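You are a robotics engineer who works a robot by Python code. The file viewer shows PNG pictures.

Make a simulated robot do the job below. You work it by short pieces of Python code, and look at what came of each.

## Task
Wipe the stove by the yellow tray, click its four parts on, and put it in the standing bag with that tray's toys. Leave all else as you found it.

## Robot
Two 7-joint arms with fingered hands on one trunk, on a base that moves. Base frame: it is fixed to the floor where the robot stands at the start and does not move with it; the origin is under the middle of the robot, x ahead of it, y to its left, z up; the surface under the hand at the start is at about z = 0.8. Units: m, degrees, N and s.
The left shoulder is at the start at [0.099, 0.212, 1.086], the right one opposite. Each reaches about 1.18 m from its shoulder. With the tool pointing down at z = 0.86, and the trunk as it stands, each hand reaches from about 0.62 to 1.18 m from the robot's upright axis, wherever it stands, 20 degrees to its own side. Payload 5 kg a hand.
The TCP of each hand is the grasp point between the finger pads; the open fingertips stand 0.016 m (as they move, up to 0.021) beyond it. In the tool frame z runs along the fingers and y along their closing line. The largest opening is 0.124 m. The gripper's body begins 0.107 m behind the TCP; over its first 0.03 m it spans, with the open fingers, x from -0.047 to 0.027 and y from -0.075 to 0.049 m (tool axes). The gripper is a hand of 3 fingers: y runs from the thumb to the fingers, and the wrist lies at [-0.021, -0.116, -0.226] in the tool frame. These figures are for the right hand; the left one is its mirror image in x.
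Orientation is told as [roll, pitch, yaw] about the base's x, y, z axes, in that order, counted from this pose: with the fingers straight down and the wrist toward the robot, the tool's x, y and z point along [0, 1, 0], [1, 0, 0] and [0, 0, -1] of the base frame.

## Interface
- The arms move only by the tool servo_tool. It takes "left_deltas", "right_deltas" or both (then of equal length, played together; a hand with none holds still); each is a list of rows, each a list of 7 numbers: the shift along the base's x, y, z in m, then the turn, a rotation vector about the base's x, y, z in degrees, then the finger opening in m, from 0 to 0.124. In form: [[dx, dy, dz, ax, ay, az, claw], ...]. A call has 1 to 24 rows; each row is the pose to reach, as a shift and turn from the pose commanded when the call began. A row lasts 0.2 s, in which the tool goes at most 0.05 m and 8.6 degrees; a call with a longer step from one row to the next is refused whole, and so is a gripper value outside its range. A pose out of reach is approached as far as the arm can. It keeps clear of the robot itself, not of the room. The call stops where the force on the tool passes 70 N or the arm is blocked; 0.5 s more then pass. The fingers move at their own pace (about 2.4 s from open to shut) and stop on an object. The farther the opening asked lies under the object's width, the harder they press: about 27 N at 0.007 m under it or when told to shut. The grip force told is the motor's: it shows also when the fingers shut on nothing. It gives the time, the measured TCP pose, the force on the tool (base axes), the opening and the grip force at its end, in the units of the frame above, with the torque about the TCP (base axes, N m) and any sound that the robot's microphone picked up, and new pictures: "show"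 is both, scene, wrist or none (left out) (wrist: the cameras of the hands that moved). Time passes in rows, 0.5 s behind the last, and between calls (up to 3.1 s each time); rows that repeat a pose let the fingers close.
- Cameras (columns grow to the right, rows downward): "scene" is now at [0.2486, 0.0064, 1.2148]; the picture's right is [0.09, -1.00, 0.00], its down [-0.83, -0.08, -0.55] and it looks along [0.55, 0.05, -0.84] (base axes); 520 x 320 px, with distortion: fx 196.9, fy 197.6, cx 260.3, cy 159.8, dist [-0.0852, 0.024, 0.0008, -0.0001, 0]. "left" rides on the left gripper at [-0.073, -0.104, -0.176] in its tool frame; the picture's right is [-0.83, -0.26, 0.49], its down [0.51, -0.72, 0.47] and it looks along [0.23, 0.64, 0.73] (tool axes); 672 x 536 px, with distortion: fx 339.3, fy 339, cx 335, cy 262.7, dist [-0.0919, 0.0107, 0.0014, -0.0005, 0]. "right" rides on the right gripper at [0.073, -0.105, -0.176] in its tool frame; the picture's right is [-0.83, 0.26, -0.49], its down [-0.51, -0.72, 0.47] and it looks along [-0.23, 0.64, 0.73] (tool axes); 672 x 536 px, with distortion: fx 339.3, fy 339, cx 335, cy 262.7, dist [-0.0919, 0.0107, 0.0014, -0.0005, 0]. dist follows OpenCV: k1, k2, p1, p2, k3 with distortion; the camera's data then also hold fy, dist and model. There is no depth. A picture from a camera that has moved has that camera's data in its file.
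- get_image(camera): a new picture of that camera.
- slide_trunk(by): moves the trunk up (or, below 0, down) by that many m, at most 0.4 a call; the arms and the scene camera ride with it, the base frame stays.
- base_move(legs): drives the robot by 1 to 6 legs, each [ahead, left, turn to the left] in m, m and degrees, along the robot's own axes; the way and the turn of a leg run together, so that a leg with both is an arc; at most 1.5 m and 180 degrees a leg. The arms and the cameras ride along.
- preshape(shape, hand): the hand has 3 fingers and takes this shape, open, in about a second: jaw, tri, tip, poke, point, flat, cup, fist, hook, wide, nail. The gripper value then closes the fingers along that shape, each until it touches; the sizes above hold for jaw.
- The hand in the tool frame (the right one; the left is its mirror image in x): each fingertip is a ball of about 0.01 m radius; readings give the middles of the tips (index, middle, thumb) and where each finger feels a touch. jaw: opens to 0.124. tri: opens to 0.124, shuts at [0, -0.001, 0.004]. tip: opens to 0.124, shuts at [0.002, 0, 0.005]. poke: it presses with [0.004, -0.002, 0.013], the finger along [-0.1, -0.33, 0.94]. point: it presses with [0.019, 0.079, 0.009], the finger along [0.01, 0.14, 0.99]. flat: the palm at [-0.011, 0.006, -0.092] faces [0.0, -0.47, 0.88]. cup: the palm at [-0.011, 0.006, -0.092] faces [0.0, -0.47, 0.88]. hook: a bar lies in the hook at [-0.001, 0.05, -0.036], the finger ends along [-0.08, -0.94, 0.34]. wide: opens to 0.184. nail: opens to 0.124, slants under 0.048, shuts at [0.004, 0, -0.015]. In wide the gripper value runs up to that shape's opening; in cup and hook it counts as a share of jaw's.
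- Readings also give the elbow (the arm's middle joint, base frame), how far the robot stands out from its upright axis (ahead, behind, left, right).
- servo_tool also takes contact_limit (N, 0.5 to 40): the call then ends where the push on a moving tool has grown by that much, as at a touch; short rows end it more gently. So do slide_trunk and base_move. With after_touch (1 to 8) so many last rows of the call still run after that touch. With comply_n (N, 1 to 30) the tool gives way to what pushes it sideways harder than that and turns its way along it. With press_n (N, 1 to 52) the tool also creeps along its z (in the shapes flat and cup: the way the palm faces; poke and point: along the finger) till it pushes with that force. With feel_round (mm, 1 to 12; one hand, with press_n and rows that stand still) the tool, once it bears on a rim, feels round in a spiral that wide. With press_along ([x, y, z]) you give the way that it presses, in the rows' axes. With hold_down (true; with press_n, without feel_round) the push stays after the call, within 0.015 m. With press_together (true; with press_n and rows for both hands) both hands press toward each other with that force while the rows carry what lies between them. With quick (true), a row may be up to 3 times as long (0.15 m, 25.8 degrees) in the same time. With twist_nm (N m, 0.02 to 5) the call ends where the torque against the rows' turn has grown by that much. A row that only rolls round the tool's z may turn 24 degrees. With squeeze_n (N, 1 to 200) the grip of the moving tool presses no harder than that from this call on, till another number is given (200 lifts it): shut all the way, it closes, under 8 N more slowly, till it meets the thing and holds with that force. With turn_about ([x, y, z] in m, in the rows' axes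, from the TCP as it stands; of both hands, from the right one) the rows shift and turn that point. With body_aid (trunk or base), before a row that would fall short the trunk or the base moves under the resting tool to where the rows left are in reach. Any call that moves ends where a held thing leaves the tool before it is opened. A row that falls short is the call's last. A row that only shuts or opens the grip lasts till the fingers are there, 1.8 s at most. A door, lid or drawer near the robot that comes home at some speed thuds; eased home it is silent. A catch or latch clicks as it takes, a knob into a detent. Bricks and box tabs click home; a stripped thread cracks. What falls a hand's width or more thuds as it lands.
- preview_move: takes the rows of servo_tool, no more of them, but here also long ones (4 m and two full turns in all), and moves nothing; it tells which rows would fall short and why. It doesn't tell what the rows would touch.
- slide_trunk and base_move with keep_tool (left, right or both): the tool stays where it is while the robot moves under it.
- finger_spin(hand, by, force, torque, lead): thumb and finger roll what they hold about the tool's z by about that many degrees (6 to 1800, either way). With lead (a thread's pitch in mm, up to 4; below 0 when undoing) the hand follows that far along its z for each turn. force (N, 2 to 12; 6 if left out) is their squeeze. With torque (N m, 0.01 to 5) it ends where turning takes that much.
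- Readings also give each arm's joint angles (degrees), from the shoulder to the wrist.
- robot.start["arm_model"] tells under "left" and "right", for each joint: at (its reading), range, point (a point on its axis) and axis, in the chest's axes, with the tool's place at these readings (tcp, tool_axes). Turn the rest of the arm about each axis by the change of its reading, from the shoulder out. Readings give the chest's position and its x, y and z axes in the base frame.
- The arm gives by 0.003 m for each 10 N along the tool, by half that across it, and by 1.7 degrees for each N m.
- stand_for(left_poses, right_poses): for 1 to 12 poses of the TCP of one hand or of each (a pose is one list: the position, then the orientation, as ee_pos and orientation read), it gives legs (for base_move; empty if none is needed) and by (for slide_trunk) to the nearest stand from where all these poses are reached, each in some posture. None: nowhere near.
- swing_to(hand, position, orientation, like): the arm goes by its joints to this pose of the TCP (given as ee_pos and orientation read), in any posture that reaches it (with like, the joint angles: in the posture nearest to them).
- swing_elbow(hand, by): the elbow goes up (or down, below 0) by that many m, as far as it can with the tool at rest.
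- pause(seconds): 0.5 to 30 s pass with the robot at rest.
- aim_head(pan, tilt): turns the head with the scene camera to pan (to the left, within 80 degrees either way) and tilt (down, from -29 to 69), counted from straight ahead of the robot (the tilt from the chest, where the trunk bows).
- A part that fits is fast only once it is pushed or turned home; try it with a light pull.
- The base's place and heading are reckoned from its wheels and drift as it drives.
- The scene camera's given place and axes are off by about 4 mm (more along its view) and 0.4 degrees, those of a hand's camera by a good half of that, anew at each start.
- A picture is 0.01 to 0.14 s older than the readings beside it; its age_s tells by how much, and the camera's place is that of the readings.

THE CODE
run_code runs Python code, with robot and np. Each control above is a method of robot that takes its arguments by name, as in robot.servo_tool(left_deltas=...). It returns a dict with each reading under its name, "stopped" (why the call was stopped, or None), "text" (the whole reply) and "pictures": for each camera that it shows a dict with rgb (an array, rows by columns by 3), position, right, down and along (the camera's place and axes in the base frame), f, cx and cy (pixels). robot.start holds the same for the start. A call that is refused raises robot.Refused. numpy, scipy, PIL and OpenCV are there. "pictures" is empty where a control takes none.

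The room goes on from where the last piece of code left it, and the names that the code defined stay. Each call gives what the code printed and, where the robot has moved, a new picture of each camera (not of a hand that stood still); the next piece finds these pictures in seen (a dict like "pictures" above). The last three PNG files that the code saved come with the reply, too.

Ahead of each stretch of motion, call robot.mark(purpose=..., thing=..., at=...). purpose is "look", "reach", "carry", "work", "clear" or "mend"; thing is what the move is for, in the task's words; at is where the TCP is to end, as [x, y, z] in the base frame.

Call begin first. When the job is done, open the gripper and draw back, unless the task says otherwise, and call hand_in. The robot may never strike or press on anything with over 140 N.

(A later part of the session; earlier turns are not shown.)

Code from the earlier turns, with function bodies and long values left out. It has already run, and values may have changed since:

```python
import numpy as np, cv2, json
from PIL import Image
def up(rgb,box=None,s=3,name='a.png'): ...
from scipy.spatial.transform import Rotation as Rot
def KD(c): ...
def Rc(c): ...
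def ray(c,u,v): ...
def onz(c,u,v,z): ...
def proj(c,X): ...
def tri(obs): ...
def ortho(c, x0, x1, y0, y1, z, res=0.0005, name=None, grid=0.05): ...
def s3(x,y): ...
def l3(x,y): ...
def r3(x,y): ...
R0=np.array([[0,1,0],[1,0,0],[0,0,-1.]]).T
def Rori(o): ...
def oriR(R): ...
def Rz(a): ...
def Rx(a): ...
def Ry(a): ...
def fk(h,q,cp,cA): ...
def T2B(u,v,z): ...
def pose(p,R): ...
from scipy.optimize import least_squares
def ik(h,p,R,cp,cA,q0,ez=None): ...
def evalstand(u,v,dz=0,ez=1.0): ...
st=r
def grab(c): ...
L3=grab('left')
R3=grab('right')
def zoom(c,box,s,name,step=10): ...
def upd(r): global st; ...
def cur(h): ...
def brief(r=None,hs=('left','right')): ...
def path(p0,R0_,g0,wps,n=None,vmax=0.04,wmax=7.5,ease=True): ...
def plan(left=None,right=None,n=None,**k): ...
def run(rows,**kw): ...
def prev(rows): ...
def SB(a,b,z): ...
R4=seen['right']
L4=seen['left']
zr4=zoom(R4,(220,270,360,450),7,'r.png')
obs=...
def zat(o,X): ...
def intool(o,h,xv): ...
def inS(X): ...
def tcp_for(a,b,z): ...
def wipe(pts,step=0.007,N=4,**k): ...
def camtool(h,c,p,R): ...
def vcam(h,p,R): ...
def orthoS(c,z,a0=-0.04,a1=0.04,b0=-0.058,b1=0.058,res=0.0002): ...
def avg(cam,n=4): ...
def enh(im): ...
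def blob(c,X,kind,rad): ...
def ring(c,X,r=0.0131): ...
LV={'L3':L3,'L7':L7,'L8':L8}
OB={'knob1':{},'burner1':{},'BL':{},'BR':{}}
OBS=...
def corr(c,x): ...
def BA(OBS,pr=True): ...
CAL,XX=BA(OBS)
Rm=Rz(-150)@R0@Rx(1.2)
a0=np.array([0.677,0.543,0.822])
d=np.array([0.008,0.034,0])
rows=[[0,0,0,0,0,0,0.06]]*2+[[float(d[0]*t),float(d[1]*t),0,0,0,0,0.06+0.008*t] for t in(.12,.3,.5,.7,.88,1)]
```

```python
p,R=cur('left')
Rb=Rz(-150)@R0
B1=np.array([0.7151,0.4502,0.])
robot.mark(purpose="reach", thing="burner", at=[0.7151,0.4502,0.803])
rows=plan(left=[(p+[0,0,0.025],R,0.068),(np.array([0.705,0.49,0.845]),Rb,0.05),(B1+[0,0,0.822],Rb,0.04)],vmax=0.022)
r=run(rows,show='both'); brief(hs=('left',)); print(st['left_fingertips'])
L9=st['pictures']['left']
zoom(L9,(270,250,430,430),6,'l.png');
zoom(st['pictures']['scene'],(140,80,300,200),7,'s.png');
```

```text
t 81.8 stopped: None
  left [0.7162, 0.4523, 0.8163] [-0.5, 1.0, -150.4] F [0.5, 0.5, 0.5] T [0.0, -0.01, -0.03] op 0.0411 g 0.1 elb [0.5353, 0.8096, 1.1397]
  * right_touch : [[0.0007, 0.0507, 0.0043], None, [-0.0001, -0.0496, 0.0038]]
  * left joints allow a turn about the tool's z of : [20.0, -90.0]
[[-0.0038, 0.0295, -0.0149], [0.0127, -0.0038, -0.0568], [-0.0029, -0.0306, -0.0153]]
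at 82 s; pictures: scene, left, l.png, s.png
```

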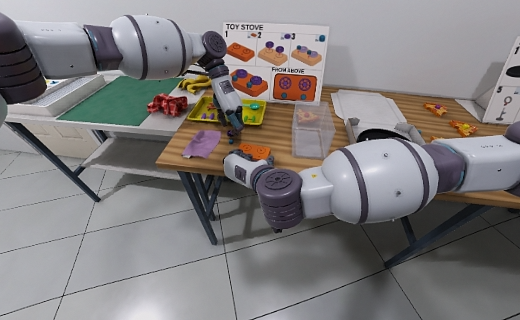

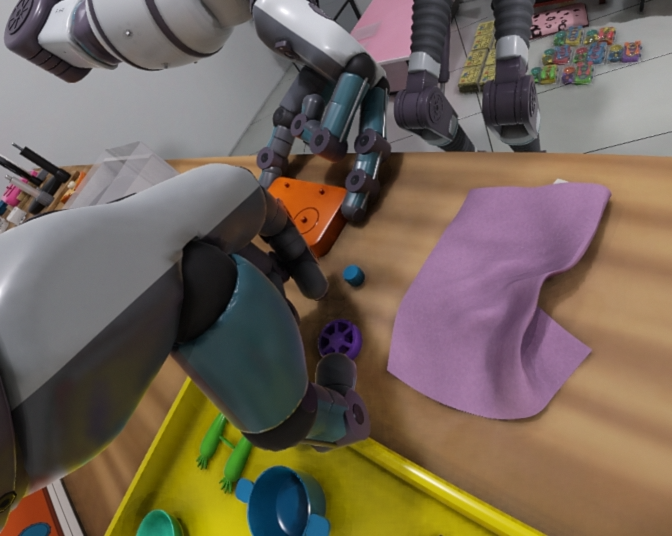

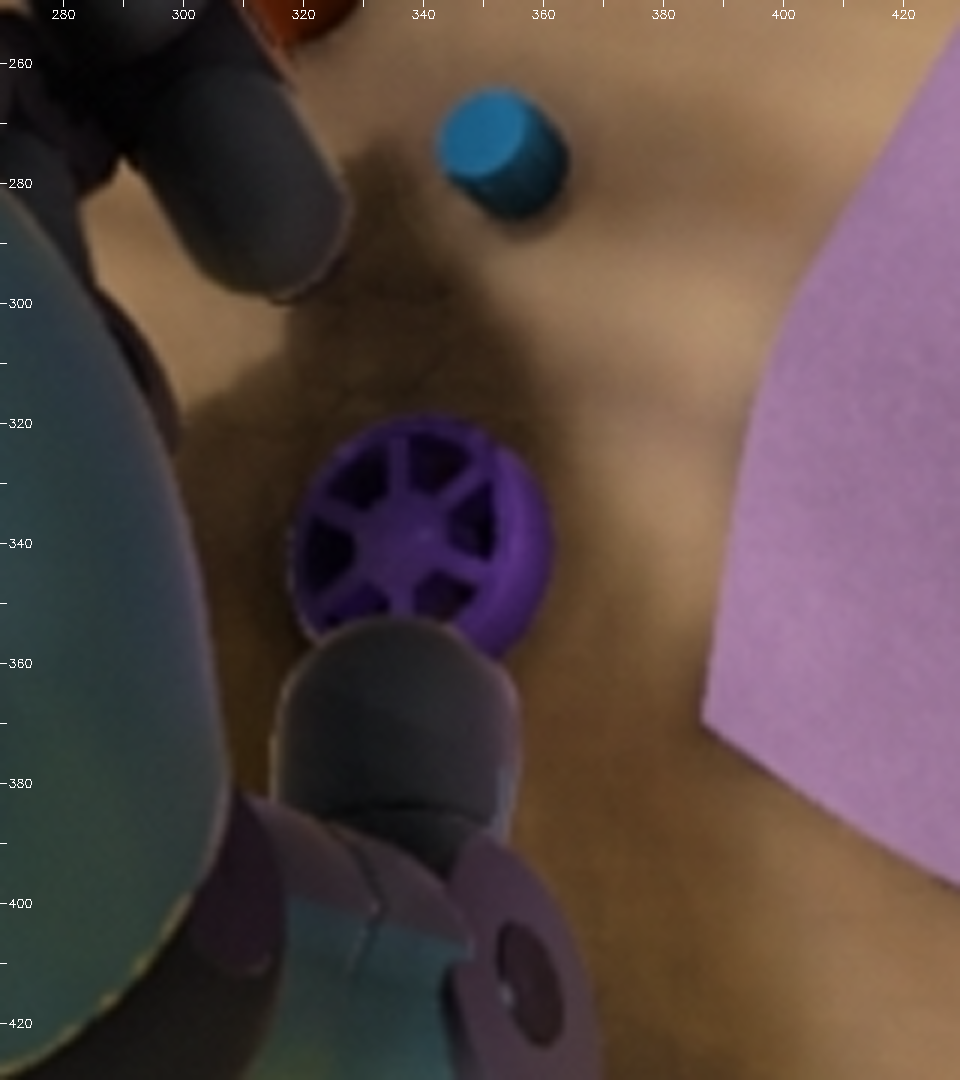

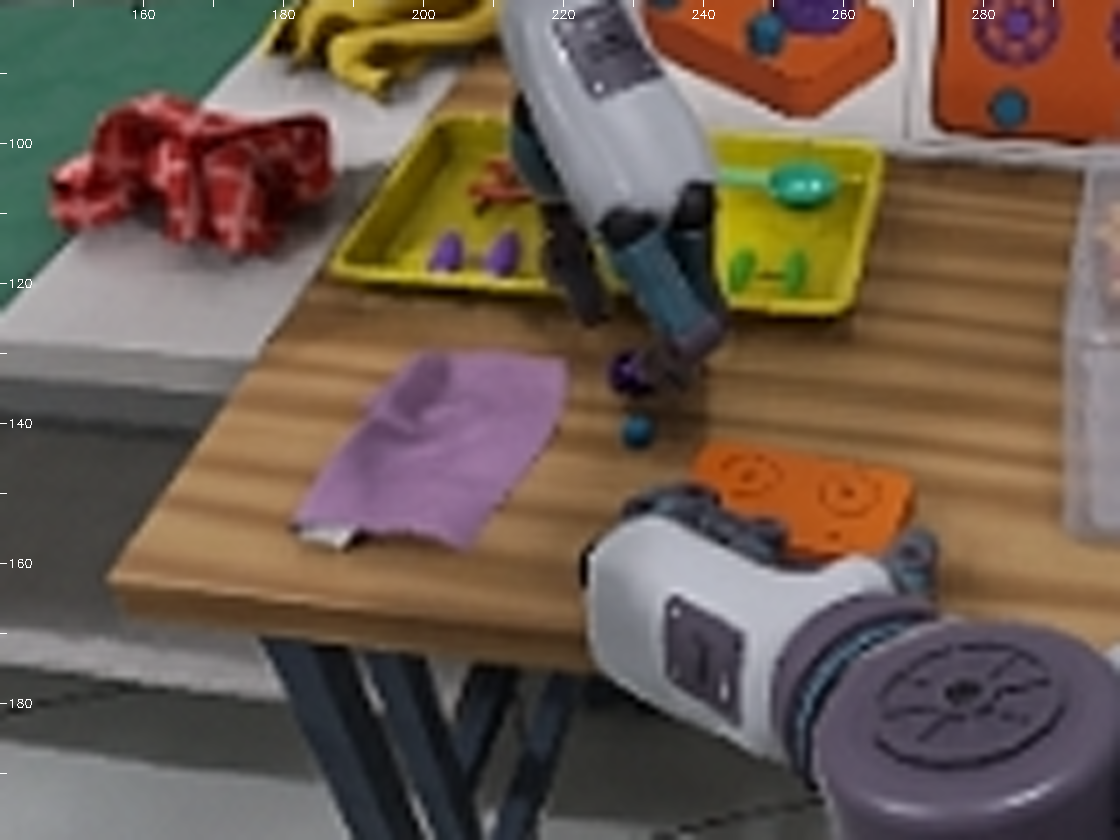

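```python
def C_(c,h='l'): return corr(c,CAL[h])
def orthoP(c,X,half=0.025,res=0.00008,circles=(),marks=()):
    n=int(half/res); A,B=np.meshgrid(np.arange(n,-n-1,-1)*res,np.arange(n,-n-1,-1)*res,indexing='ij')
    Pn=np.array(X)+np.stack([A.ravel(),B.ravel(),np.zeros(A.size)],1)
    uv=proj(c,Pn).astype(np.float32)
    im=cv2.remap(c['rgb'],uv[:,0].reshape(A.shape),uv[:,1].reshape(A.shape),cv2.INTER_CUBIC)
    im=np.clip(255*(im/255.)**0.65,0,255).astype(np.uint8)
    for r_ in circles: cv2.circle(im,(n,n),int(round(r_/res)),(255,255,0),1)
    cv2.drawMarker(im,(n,n),(255,255,0),cv2.MARKER_CROSS,14,1)
    for k in range(-int(half*200),int(half*200)+1):
        q=n+int(round(k*.005/res)); cv2.line(im,(q,0),(q,8),(255,255,255),1); cv2.line(im,(0,q),(8,q),(255,255,255),1)
    for m in marks: cv2.drawMarker(im,(n-int(round((m[1]-X[1])/res)),n-int(round((m[0]-X[0])/res))),(0,255,255),cv2.MARKER_TILTED_CROSS,12,1)
    return im
X=onz(C_(L9),335.7,340.0,0.8045); print(X)
b=blob(C_(L9),XX['knob1'],'knob',.009); print(onz(*b[0],0.8023),XX['knob1'])
Image.fromarray(np.hstack([orthoP(C_(L9),X,circles=(.0143,)),orthoP(C_(LV['W7']),np.r_[B1[:2],.8045],circles=(.0143,))])).save('l.png')
p,R=cur('left'); ft=np.array(st['left_fingertips']); print(p+R@ft[0],p+R@ft[2],proj(C_(L9),[p+R@ft[0],p+R@ft[2]]))
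```

```text
[0.7166 0.4478 0.8045]
[0.6687 0.4507 0.8023] [0.6679 0.4528 0.8023]
[0.6885 0.4408 0.8307] [0.7412 0.4697 0.8322] [[314.1792 284.0623]
 [337.7119 371.9713]]
at 82 s; pictures: l.png
```

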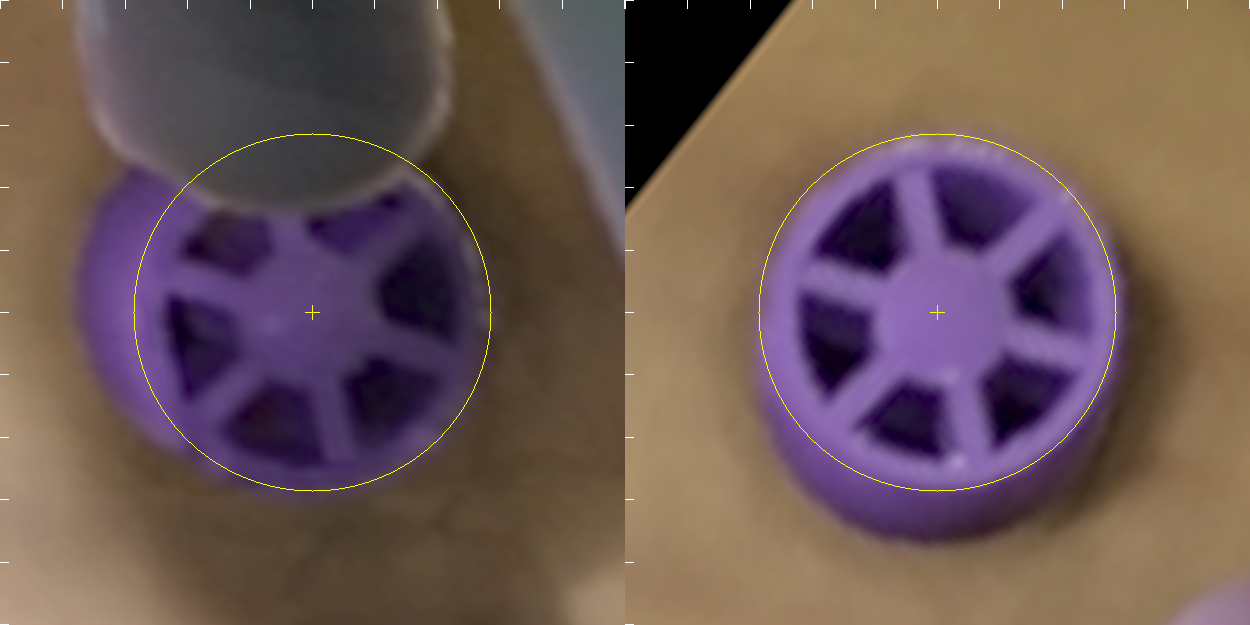

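```python
def tipmid(h): 
    ft=np.array(st[h+'_fingertips']); return (ft[0]+ft[2])/2
Bt=np.array([0.716,0.4487,0.])
m=tipmid('left'); tgt=Bt-Rb@np.r_[m[:2],0]+[0,0,0.798]
robot.mark(purpose="reach", thing="burner", at=[float(x) for x in tgt])
rows=plan(left=[(tgt+[0,0,0.008],Rb,0.041),(tgt,Rb,0.041)],n=4)
r=run(rows); brief(hs=('left',)); print(tgt)
r=run({'left_deltas':[[0,0,0,0,0,0,0.041]]*5},press_n=3,show='wrist'); brief(hs=('left',)); print(st['left_fingertips'])
zoom(st['pictures']['left'],(270,250,430,430),6,'l.png');
```

```text
t 83.0 stopped: None
  left [0.7164, 0.4449, 0.8004] [0.4, 0.3, -149.8] F [-2.2, -0.1, 4.2] T [0.11, -0.25, 0.08] op 0.0415 g 0.1 elb [0.5371, 0.8065, 1.1277]
  * left_touch : [None, None, [0.0033, -0.0601, -0.014]]
  * right_touch : [[0.0015, 0.0516, 0.0038], None, [0.0004, -0.0493, 0.0041]]
  * left joints allow a turn about the tool's z of : [20.0, -90.0]
[0.7172 0.4455 0.798 ]
t 84.7 stopped: None
  left [0.7173, 0.4452, 0.8016] [0.4, 0.2, -149.9] F [-0.5, 1.3, 3.1] T [0.07, -0.21, 0.01] op 0.041 g 0.0 elb [0.5371, 0.8065, 1.1277]
  * left_mean force : [-0.35, 0.63, 3.36]
  * left_touch : [None, None, [0.0042, -0.0606, -0.0139]]
  * right_mean force : [0.23, 0.09, -0.12]
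  * right_touch : [[0.0009, 0.0511, 0.0041], None, [-0.0003, -0.049, 0.0045]]
  * left joints allow a turn about the tool's z of : [20.0, -90.0]
[[-0.0038, 0.0295, -0.0149], [0.0127, -0.0038, -0.0568], [-0.0036, -0.0304, -0.0164]]
at 85 s; pictures: scene, left, l.png
```

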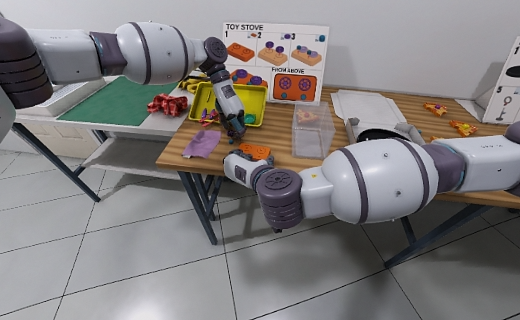

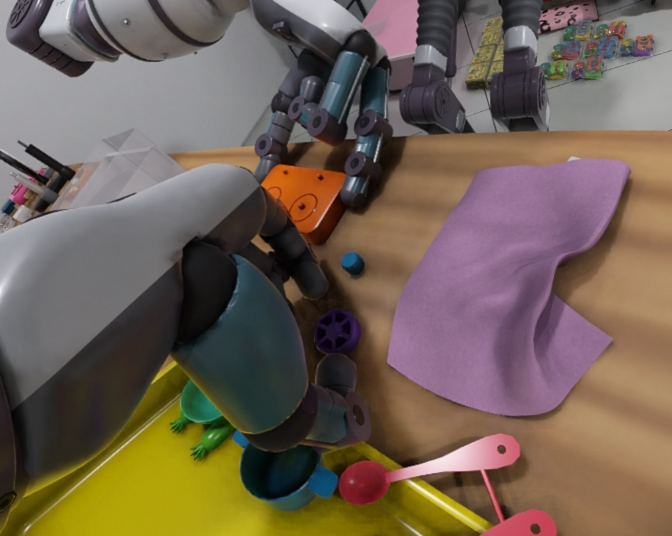

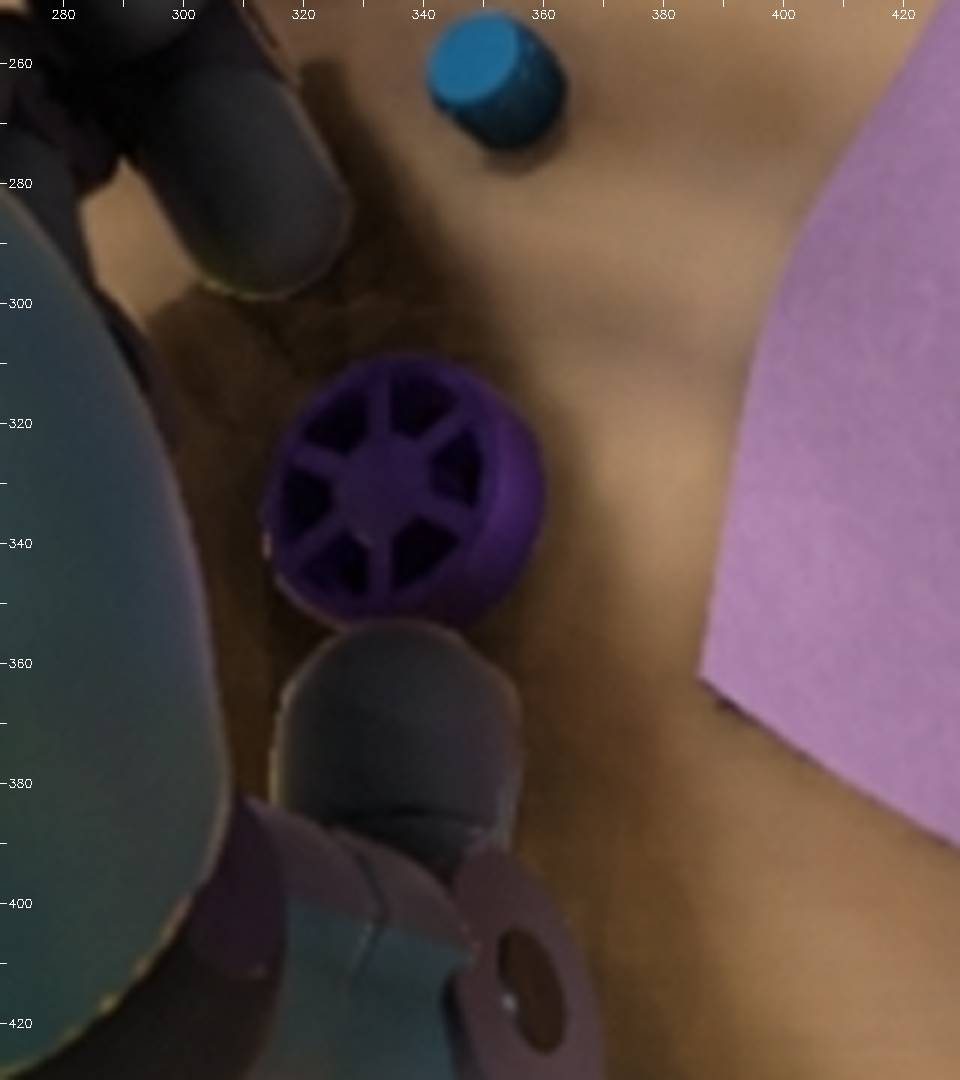

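```python
La=grab('left');Sa=grab('scene');Ra=grab('right')
zoom(La,(0,300,672,536),2,'l.png',20);
zoom(Sa,(160,50,320,170),8,'s.png');
zoom(Ra,(280,100,520,460),3,'r.png');
```

```text
at 85 s; pictures: l.png, s.png, r.png
```

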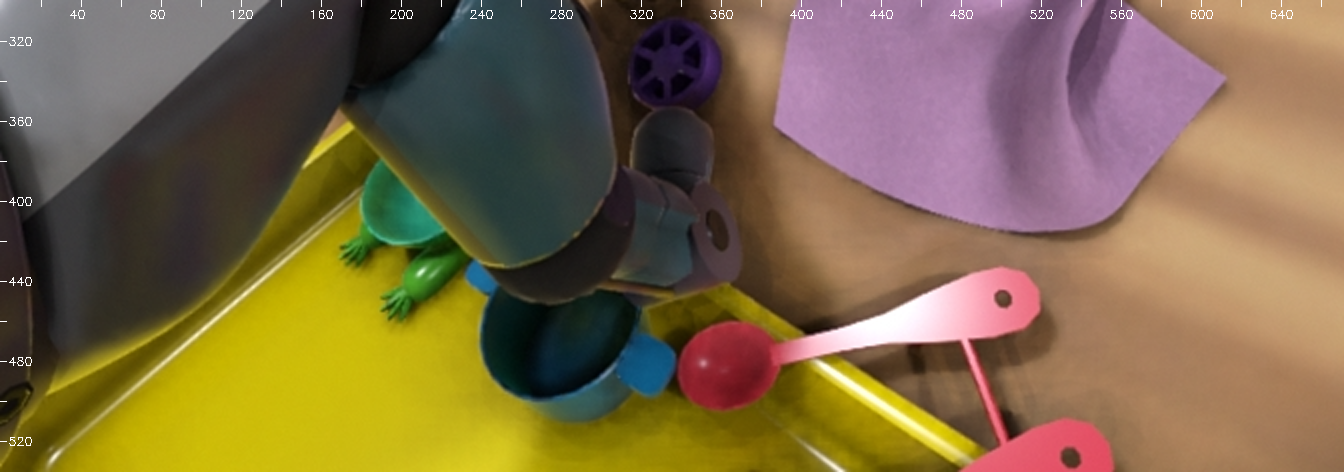

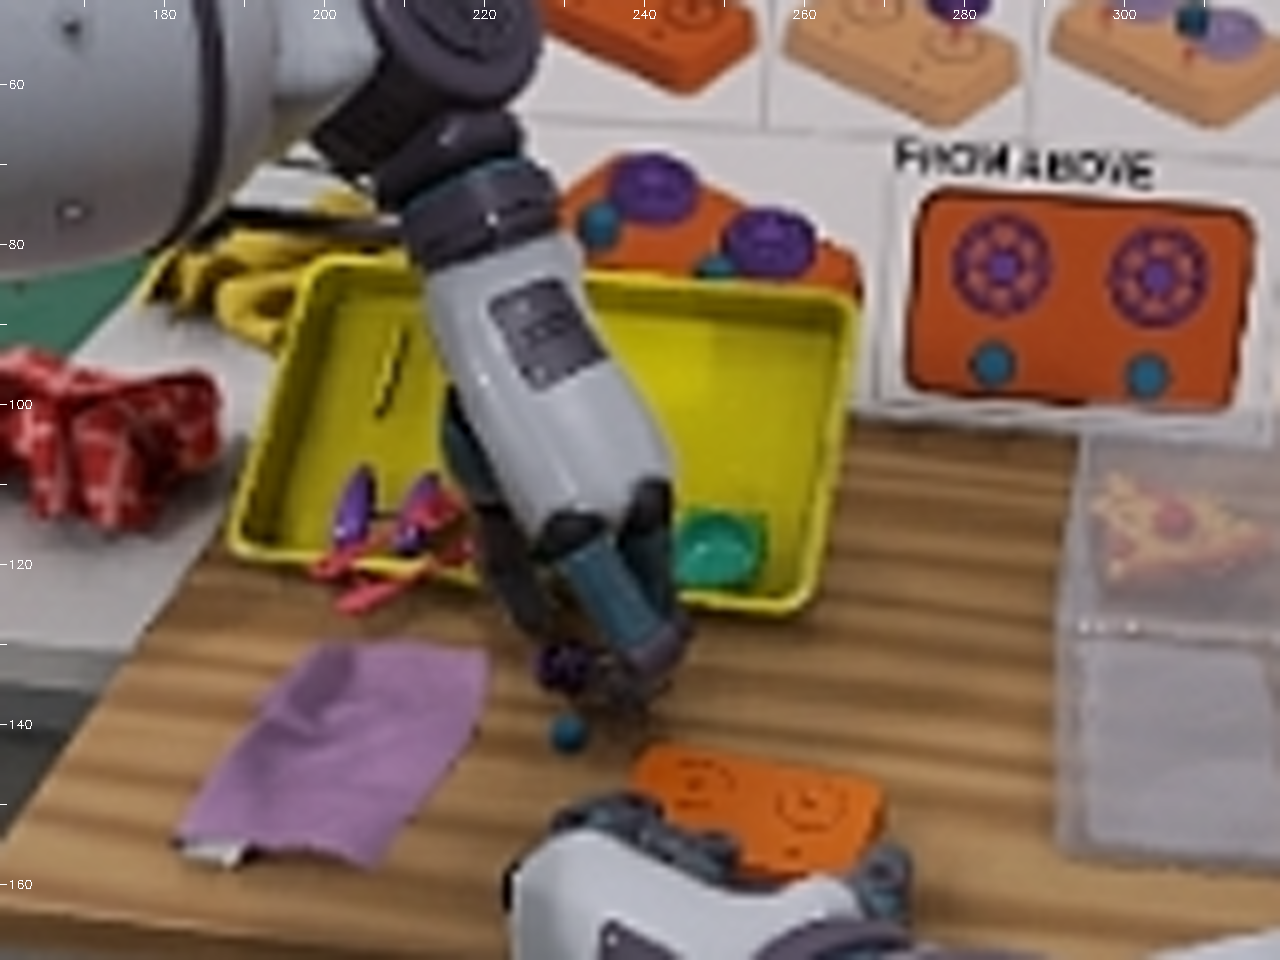

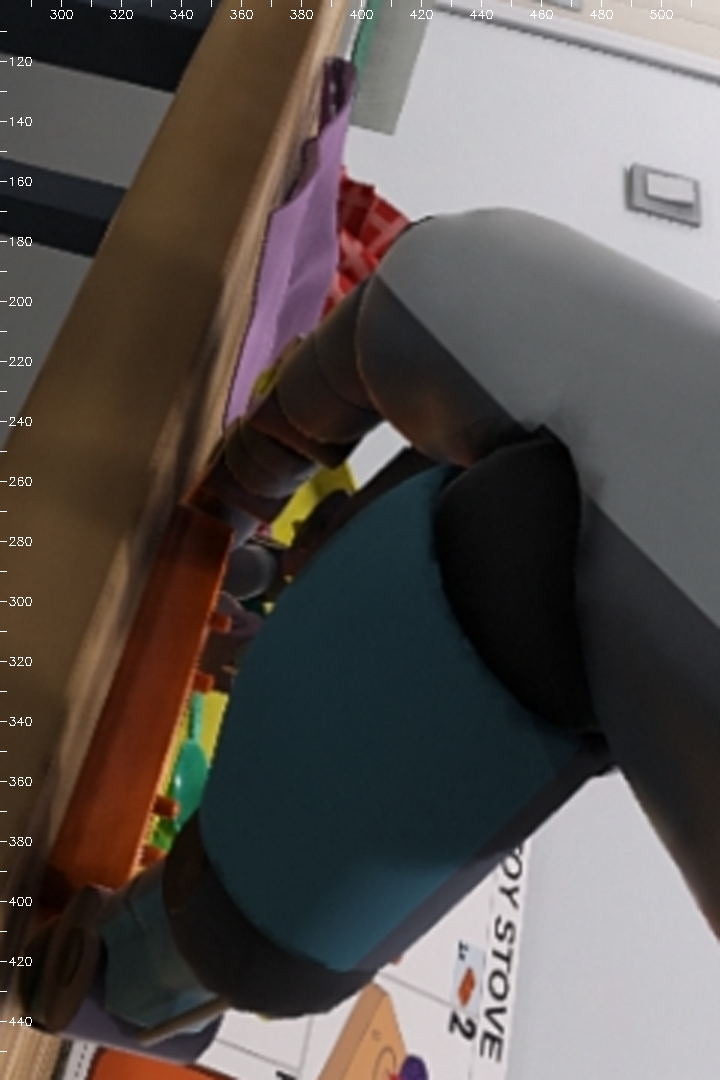

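```python
robot.mark(purpose="mend", thing="yellow tray", at=[0.7173,0.4452,0.816])
zs=np.cumsum([0.0007]*14+[0.0012,0.0016,0.002])
r=run({'left_deltas':[[0,0,float(z),0,0,0,0.041] for z in zs]},show='both'); brief(hs=('left',))
La=st['pictures']['left'];Sa=st['pictures']['scene']
zoom(La,(0,300,672,536),2,'l.png',20);
zoom(Sa,(160,50,320,170),8,'s.png');
```

```text
t 88.6 stopped: None
  left [0.7162, 0.4447, 0.8141] [0.2, -0.2, -150.0] F [0.4, 0.7, 0.1] T [0.0, 0.02, -0.05] op 0.0416 g 0.0 elb [0.5372, 0.8083, 1.134]
  * right_touch : [[0.0014, 0.0512, 0.0041], None, [-0.0004, -0.0486, 0.004]]
  * left joints allow a turn about the tool's z of : [20.0, -90.0]
at 89 s; pictures: scene, left, l.png, s.png
```

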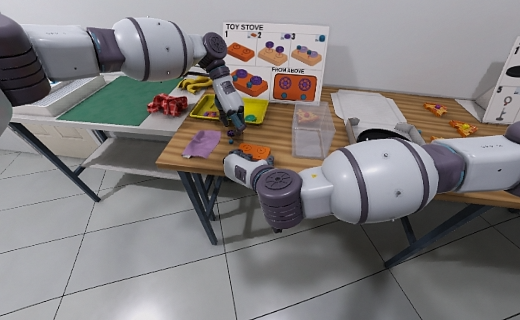

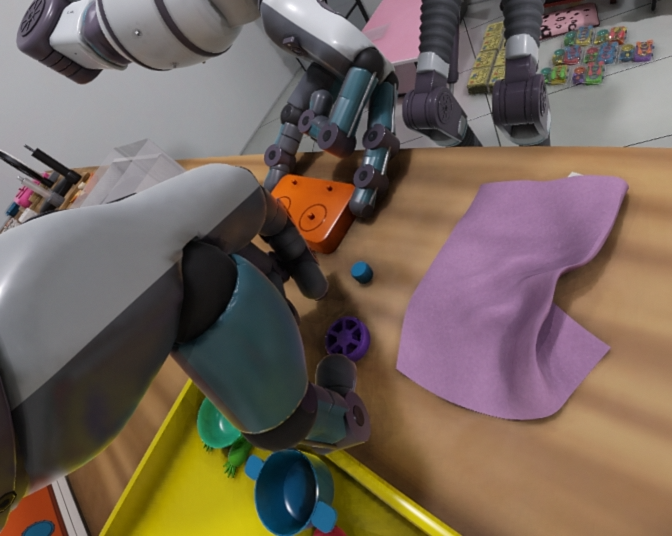

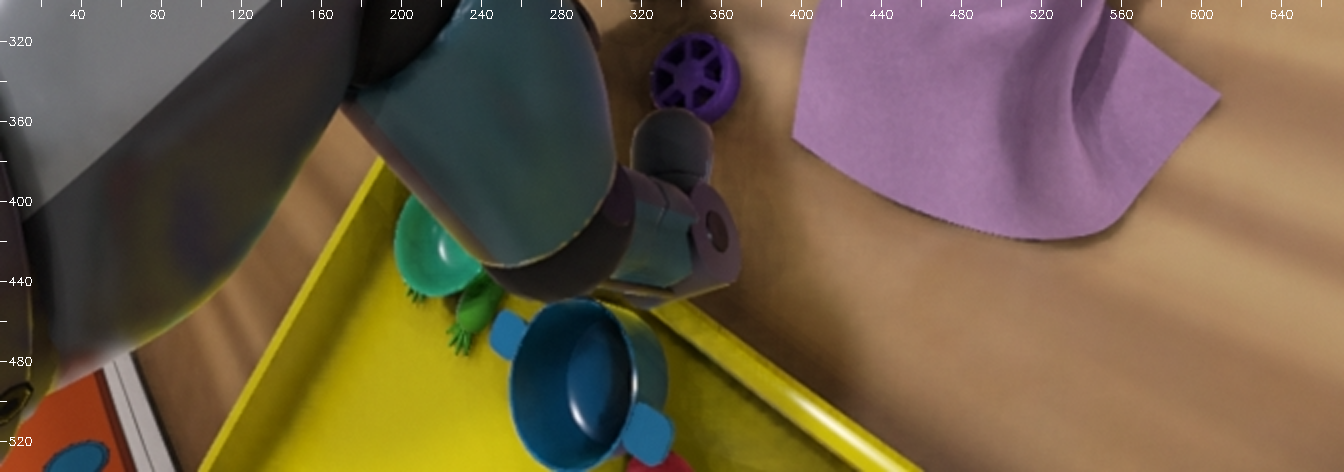

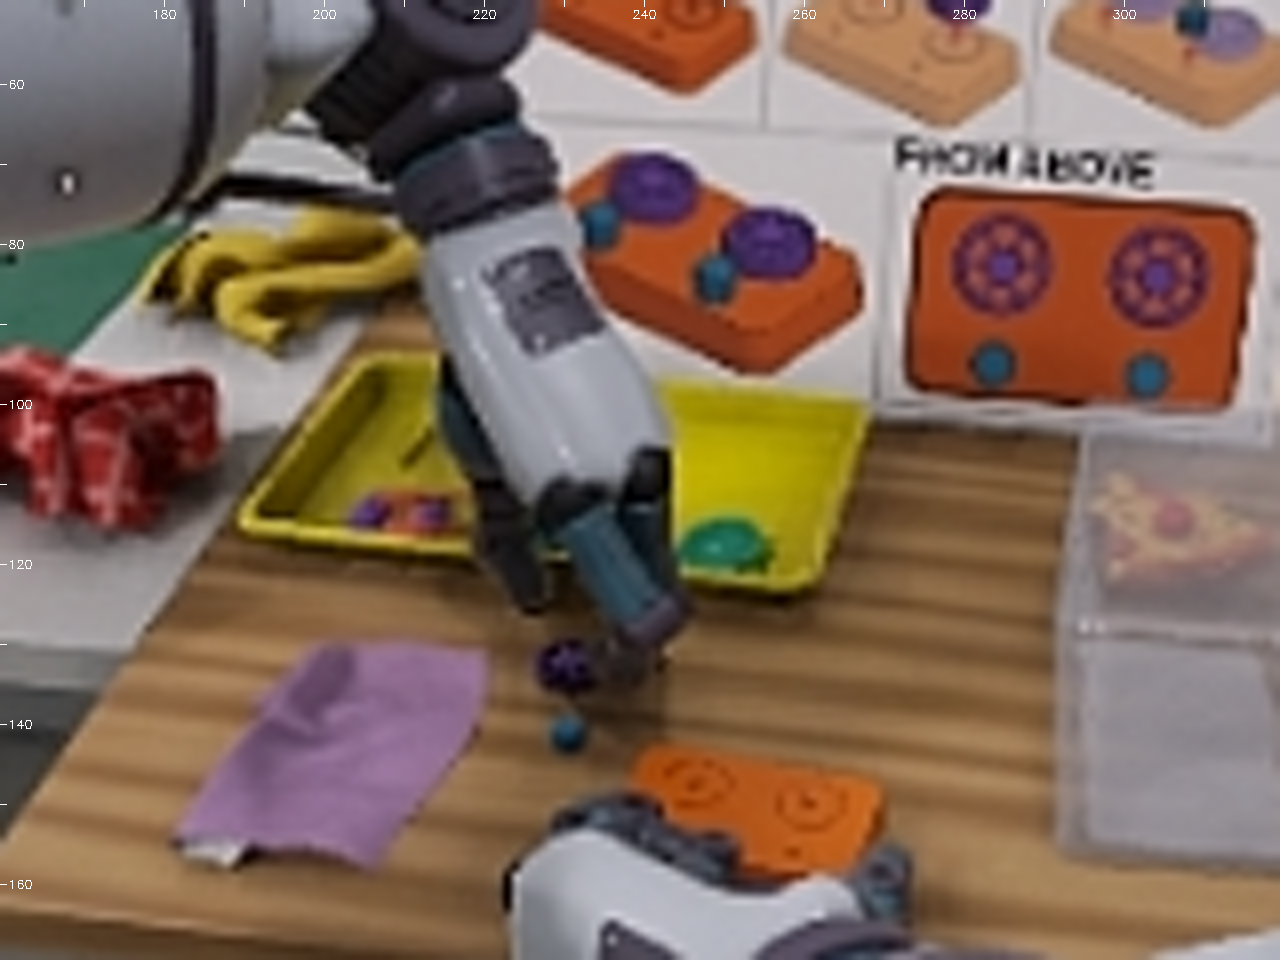

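```python
Lc=C_(La)
print('cloth corner',onz(Lc,397,368,0.799),onz(Lc,403,315,0.799),'rim',onz(Lc,345,450,0.818),onz(Lc,460,535,0.818))
Rb=Rz(-113)@R0
m=tipmid('left'); tgt=Bt-Rb@np.r_[m[:2],0]+[0,0,0.806]
robot.mark(purpose="reach", thing="burner", at=[float(x) for x in tgt-[0,0,0.012]])
p,R=cur('left')
rows=plan(left=[(np.r_[(p[:2]+tgt[:2])/2,0.816],Rz(-128)@R0,0.041),(tgt,Rb,0.041)])
r=run(rows,show='both'); brief(hs=('left',)); print(tgt)
L10=st['pictures']['left']
zoom(L10,(270,250,430,430),6,'l.png');
```

```text
cloth corner [0.7305 0.4856 0.799 ] [0.6984 0.4854 0.799 ] rim [0.7772 0.4717 0.818 ] [0.7987 0.5291 0.818 ]
t 90.4 stopped: None
  left [0.7195, 0.4461, 0.8059] [0.0, -0.2, -113.0] F [0.1, -0.6, 0.0] T [0.01, -0.02, 0.03] op 0.0416 g 0.0 elb [0.5119, 0.8736, 1.1463]
  * right_touch : [[0.0011, 0.0507, 0.0037], None, [0.0003, -0.0493, 0.0038]]
  * left joints allow a turn about the tool's z of : [60.0, -50.0]
[0.7186 0.4464 0.806 ]
at 90 s; pictures: scene, left, l.png
```

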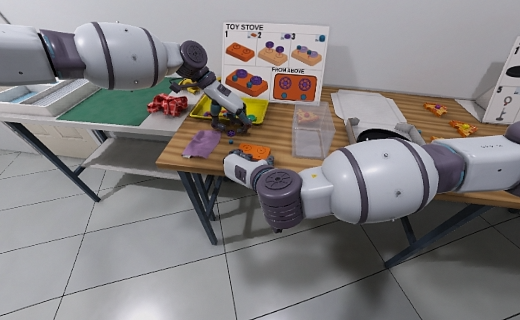

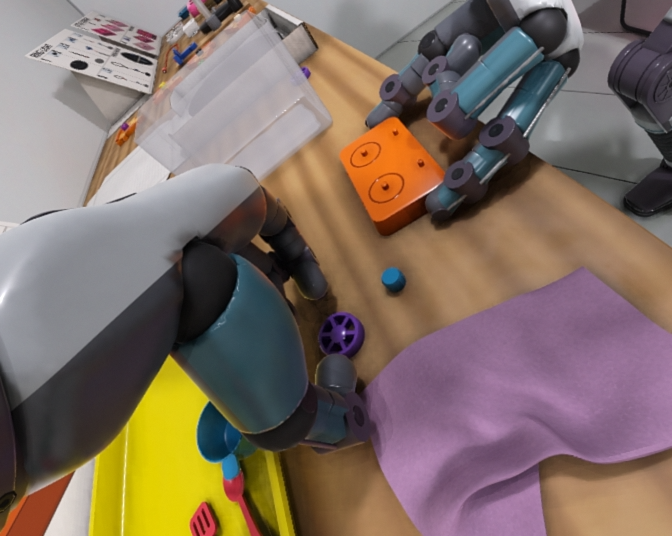

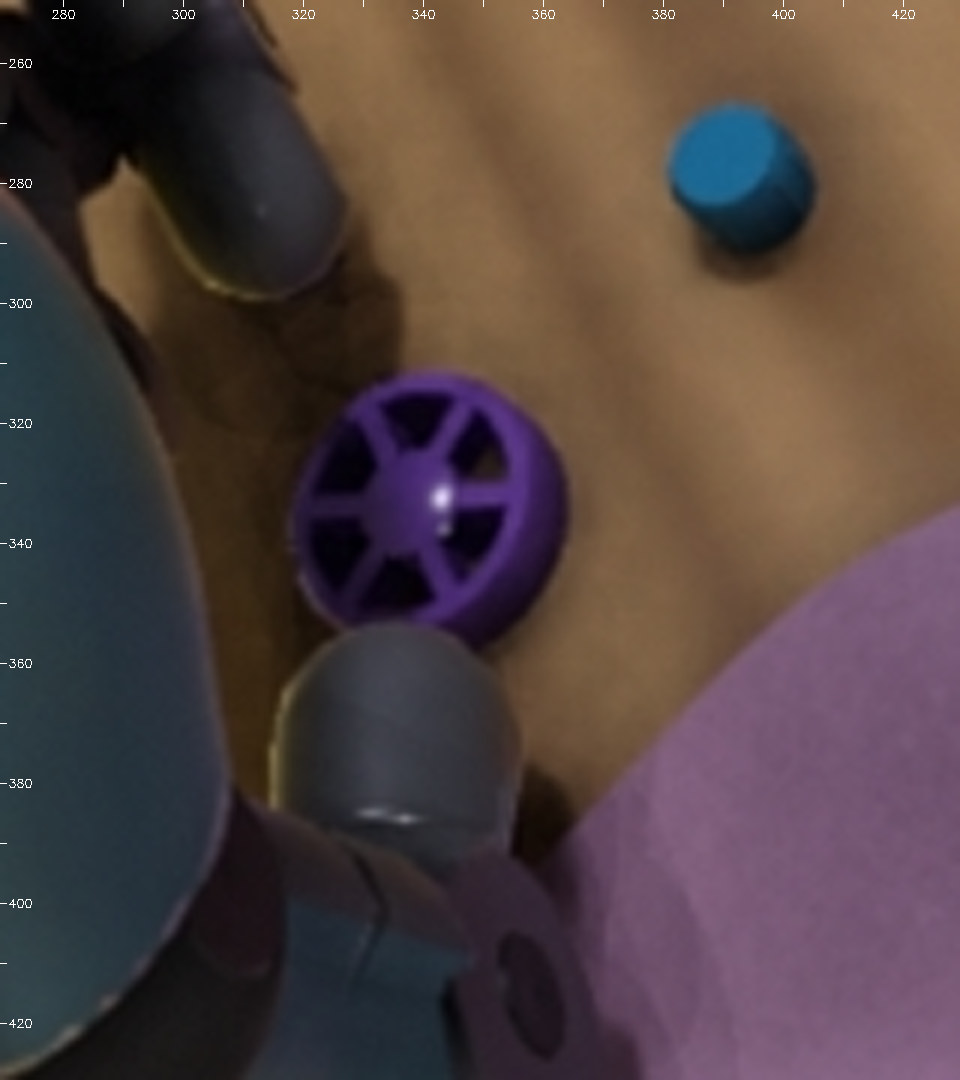

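```python
X=onz(C_(L10),338.3,333.5,0.8045); p,R=cur('left'); print(X,R.T@(X-p))
Bt=np.r_[X[:2],0]+R@np.array([-0.0008,0,0])
d=(Bt-R@np.r_[m[:2],0]-p); d[2]=0; print(d)
rows=[[float(d[0]),float(d[1]),z,0,0,0,0.041] for z in(-0.003,-0.006,-0.009,-0.012,-0.015)]
r=run({'left_deltas':rows},contact_limit=2.5,show='wrist'); brief(hs=('left',))
L11=st['pictures']['left']
zoom(L11,(270,250,430,430),6,'l.png');
```

```text
[0.7162 0.4512 0.8045] [-0.0051 -0.0034  0.0014]
[-0.0015  0.0031  0.    ]
t 92.1 stopped: stopped in row 5 (left hand): the force on the tool changed by as much as was asked; the commanded pose now lies on the row's line, as far along as the tool got
  left [0.7172, 0.4489, 0.7958] [0.0, -0.3, -113.1] F [0.1, -1.0, 2.7] T [-0.06, 0.02, 0.03] op 0.041 g 0.0 elb [0.512, 0.8757, 1.1407]
  * left_touch : [[-0.0086, 0.0251, -0.0039], None, None]
  * right_touch : [[0.0011, 0.0507, 0.0037], None, [-0.0001, -0.0488, 0.0039]]
  * left joints allow a turn about the tool's z of : [60.0, -50.0]
  * stopped in row 5 (left hand) : the force on the tool changed by as much as was asked; the commanded pose now lies on the row's line, as far along as the tool got
at 92 s; pictures: scene, left, l.png
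```

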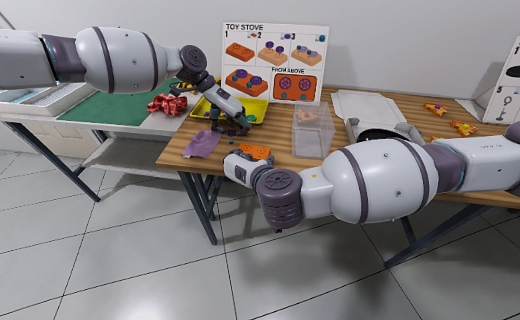

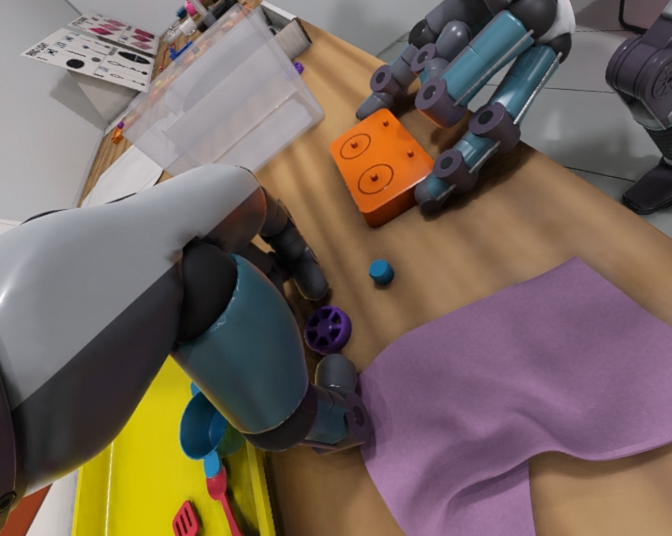

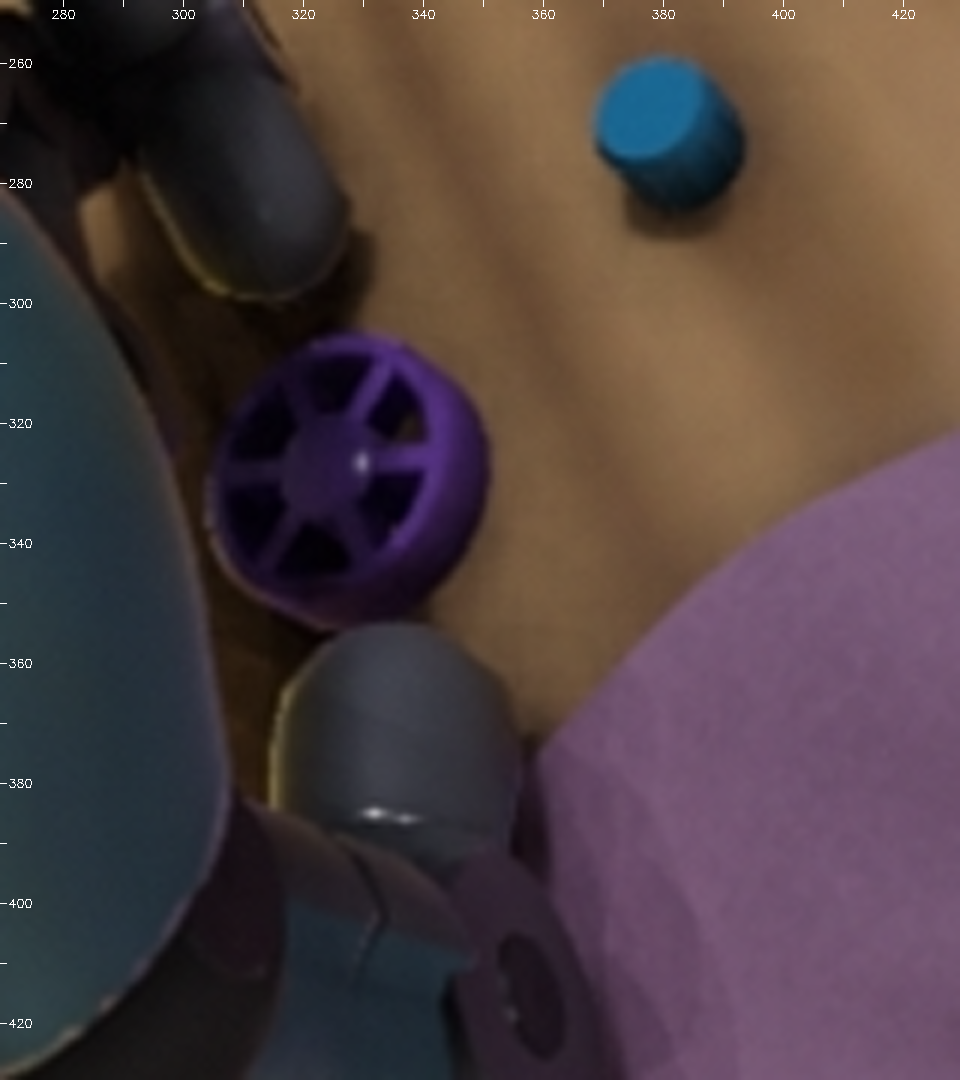

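```python
robot.mark(purpose="work", thing="burner", at=[0.7172,0.4489,0.796])
r=run({'left_deltas':[[0,0,0,0,0,0,0.0]]*3},press_n=2,squeeze_n=6,show='wrist'); brief(hs=('left',)); print(st['left_fingertips'])
L12=st['pictures']['left']
zoom(L12,(270,250,430,430),6,'l.png');
```

```text
t 94.4 stopped: None
  left [0.7177, 0.4492, 0.7957] [0.0, -0.2, -113.1] F [-0.3, 0.3, 2.1] T [-0.01, 0.01, 0.0] op 0.0222 g 6.1 elb [0.512, 0.8757, 1.1407]
  * left_mean force : [0.12, 0.5, 2.48]
  * left_touch : [[-0.0041, 0.0124, -0.0115], None, [-0.0026, -0.0147, -0.0118]]
  * right_mean force : [-0.11, -0.1, 0.03]
  * right_touch : [[0.0016, 0.0504, 0.0039], None, [0.0002, -0.0492, 0.0043]]
  * left joints allow a turn about the tool's z of : [60.0, -50.0]
[[-0.005, 0.0186, -0.0148], [0.0129, -0.0044, -0.0707], [-0.0034, -0.0232, -0.0169]]
at 94 s; pictures: scene, left, l.png
```

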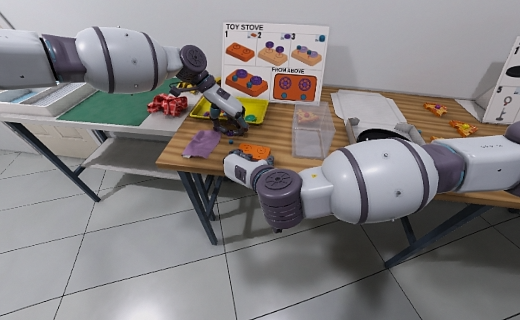

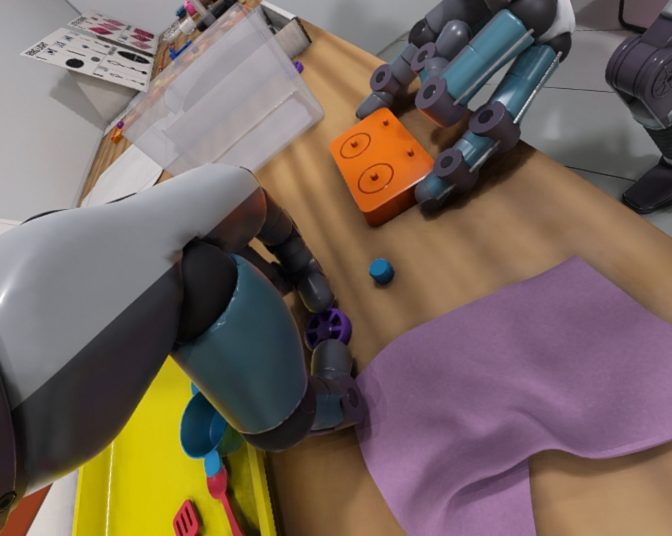

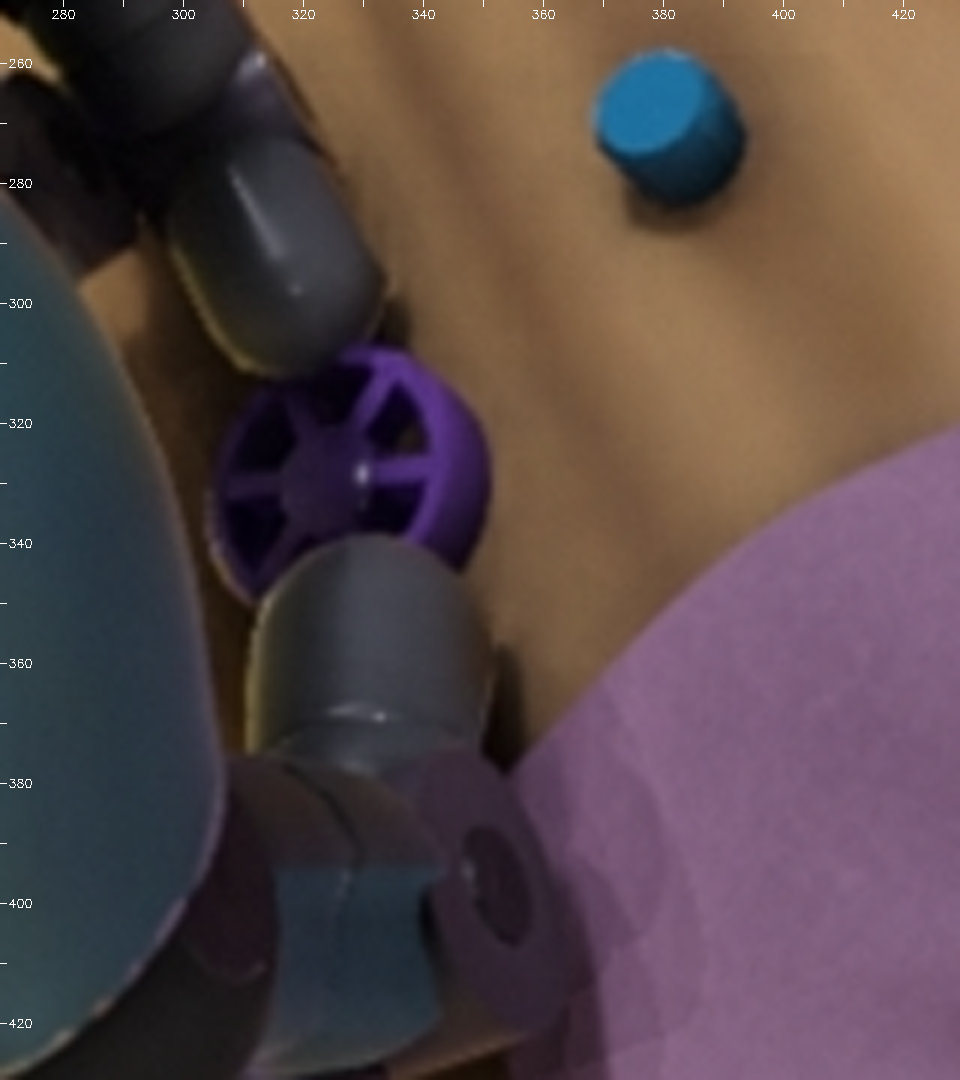

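```python
P12=cur('left')
robot.mark(purpose="carry", thing="burner", at=[0.7177,0.4492,0.828])
r=run({'left_deltas':[[0,0,z,0,0,0,0.0] for z in(0.004,0.011,0.019,0.027,0.033)]},show='wrist'); brief(hs=('left',)); print(st['left_fingertips'])
L13=st['pictures']['left']
zoom(L13,(270,250,430,430),6,'l.png');
zoom(grab('right'),(300,230,420,400),6,'r.png');
```

```text
t 95.9 stopped: None
  left [0.7168, 0.4492, 0.8273] [0.0, 0.0, -113.2] F [0.5, 0.1, -0.6] T [0.02, -0.01, 0.01] op 0.0177 g 6.2 elb [0.5072, 0.8791, 1.1561]
  * left_touch : [[-0.0026, 0.0105, -0.0077], None, [-0.0037, -0.0178, -0.0058]]
  * right_touch : [[0.0009, 0.0506, 0.0036], None, [-0.0003, -0.0498, 0.0042]]
  * left joints allow a turn about the tool's z of : [60.0, -50.0]
[[-0.0065, 0.0171, -0.0138], [0.0129, -0.0027, -0.071], [-0.0026, -0.023, -0.0164]]
at 96 s; pictures: scene, left, l.png, r.png
```

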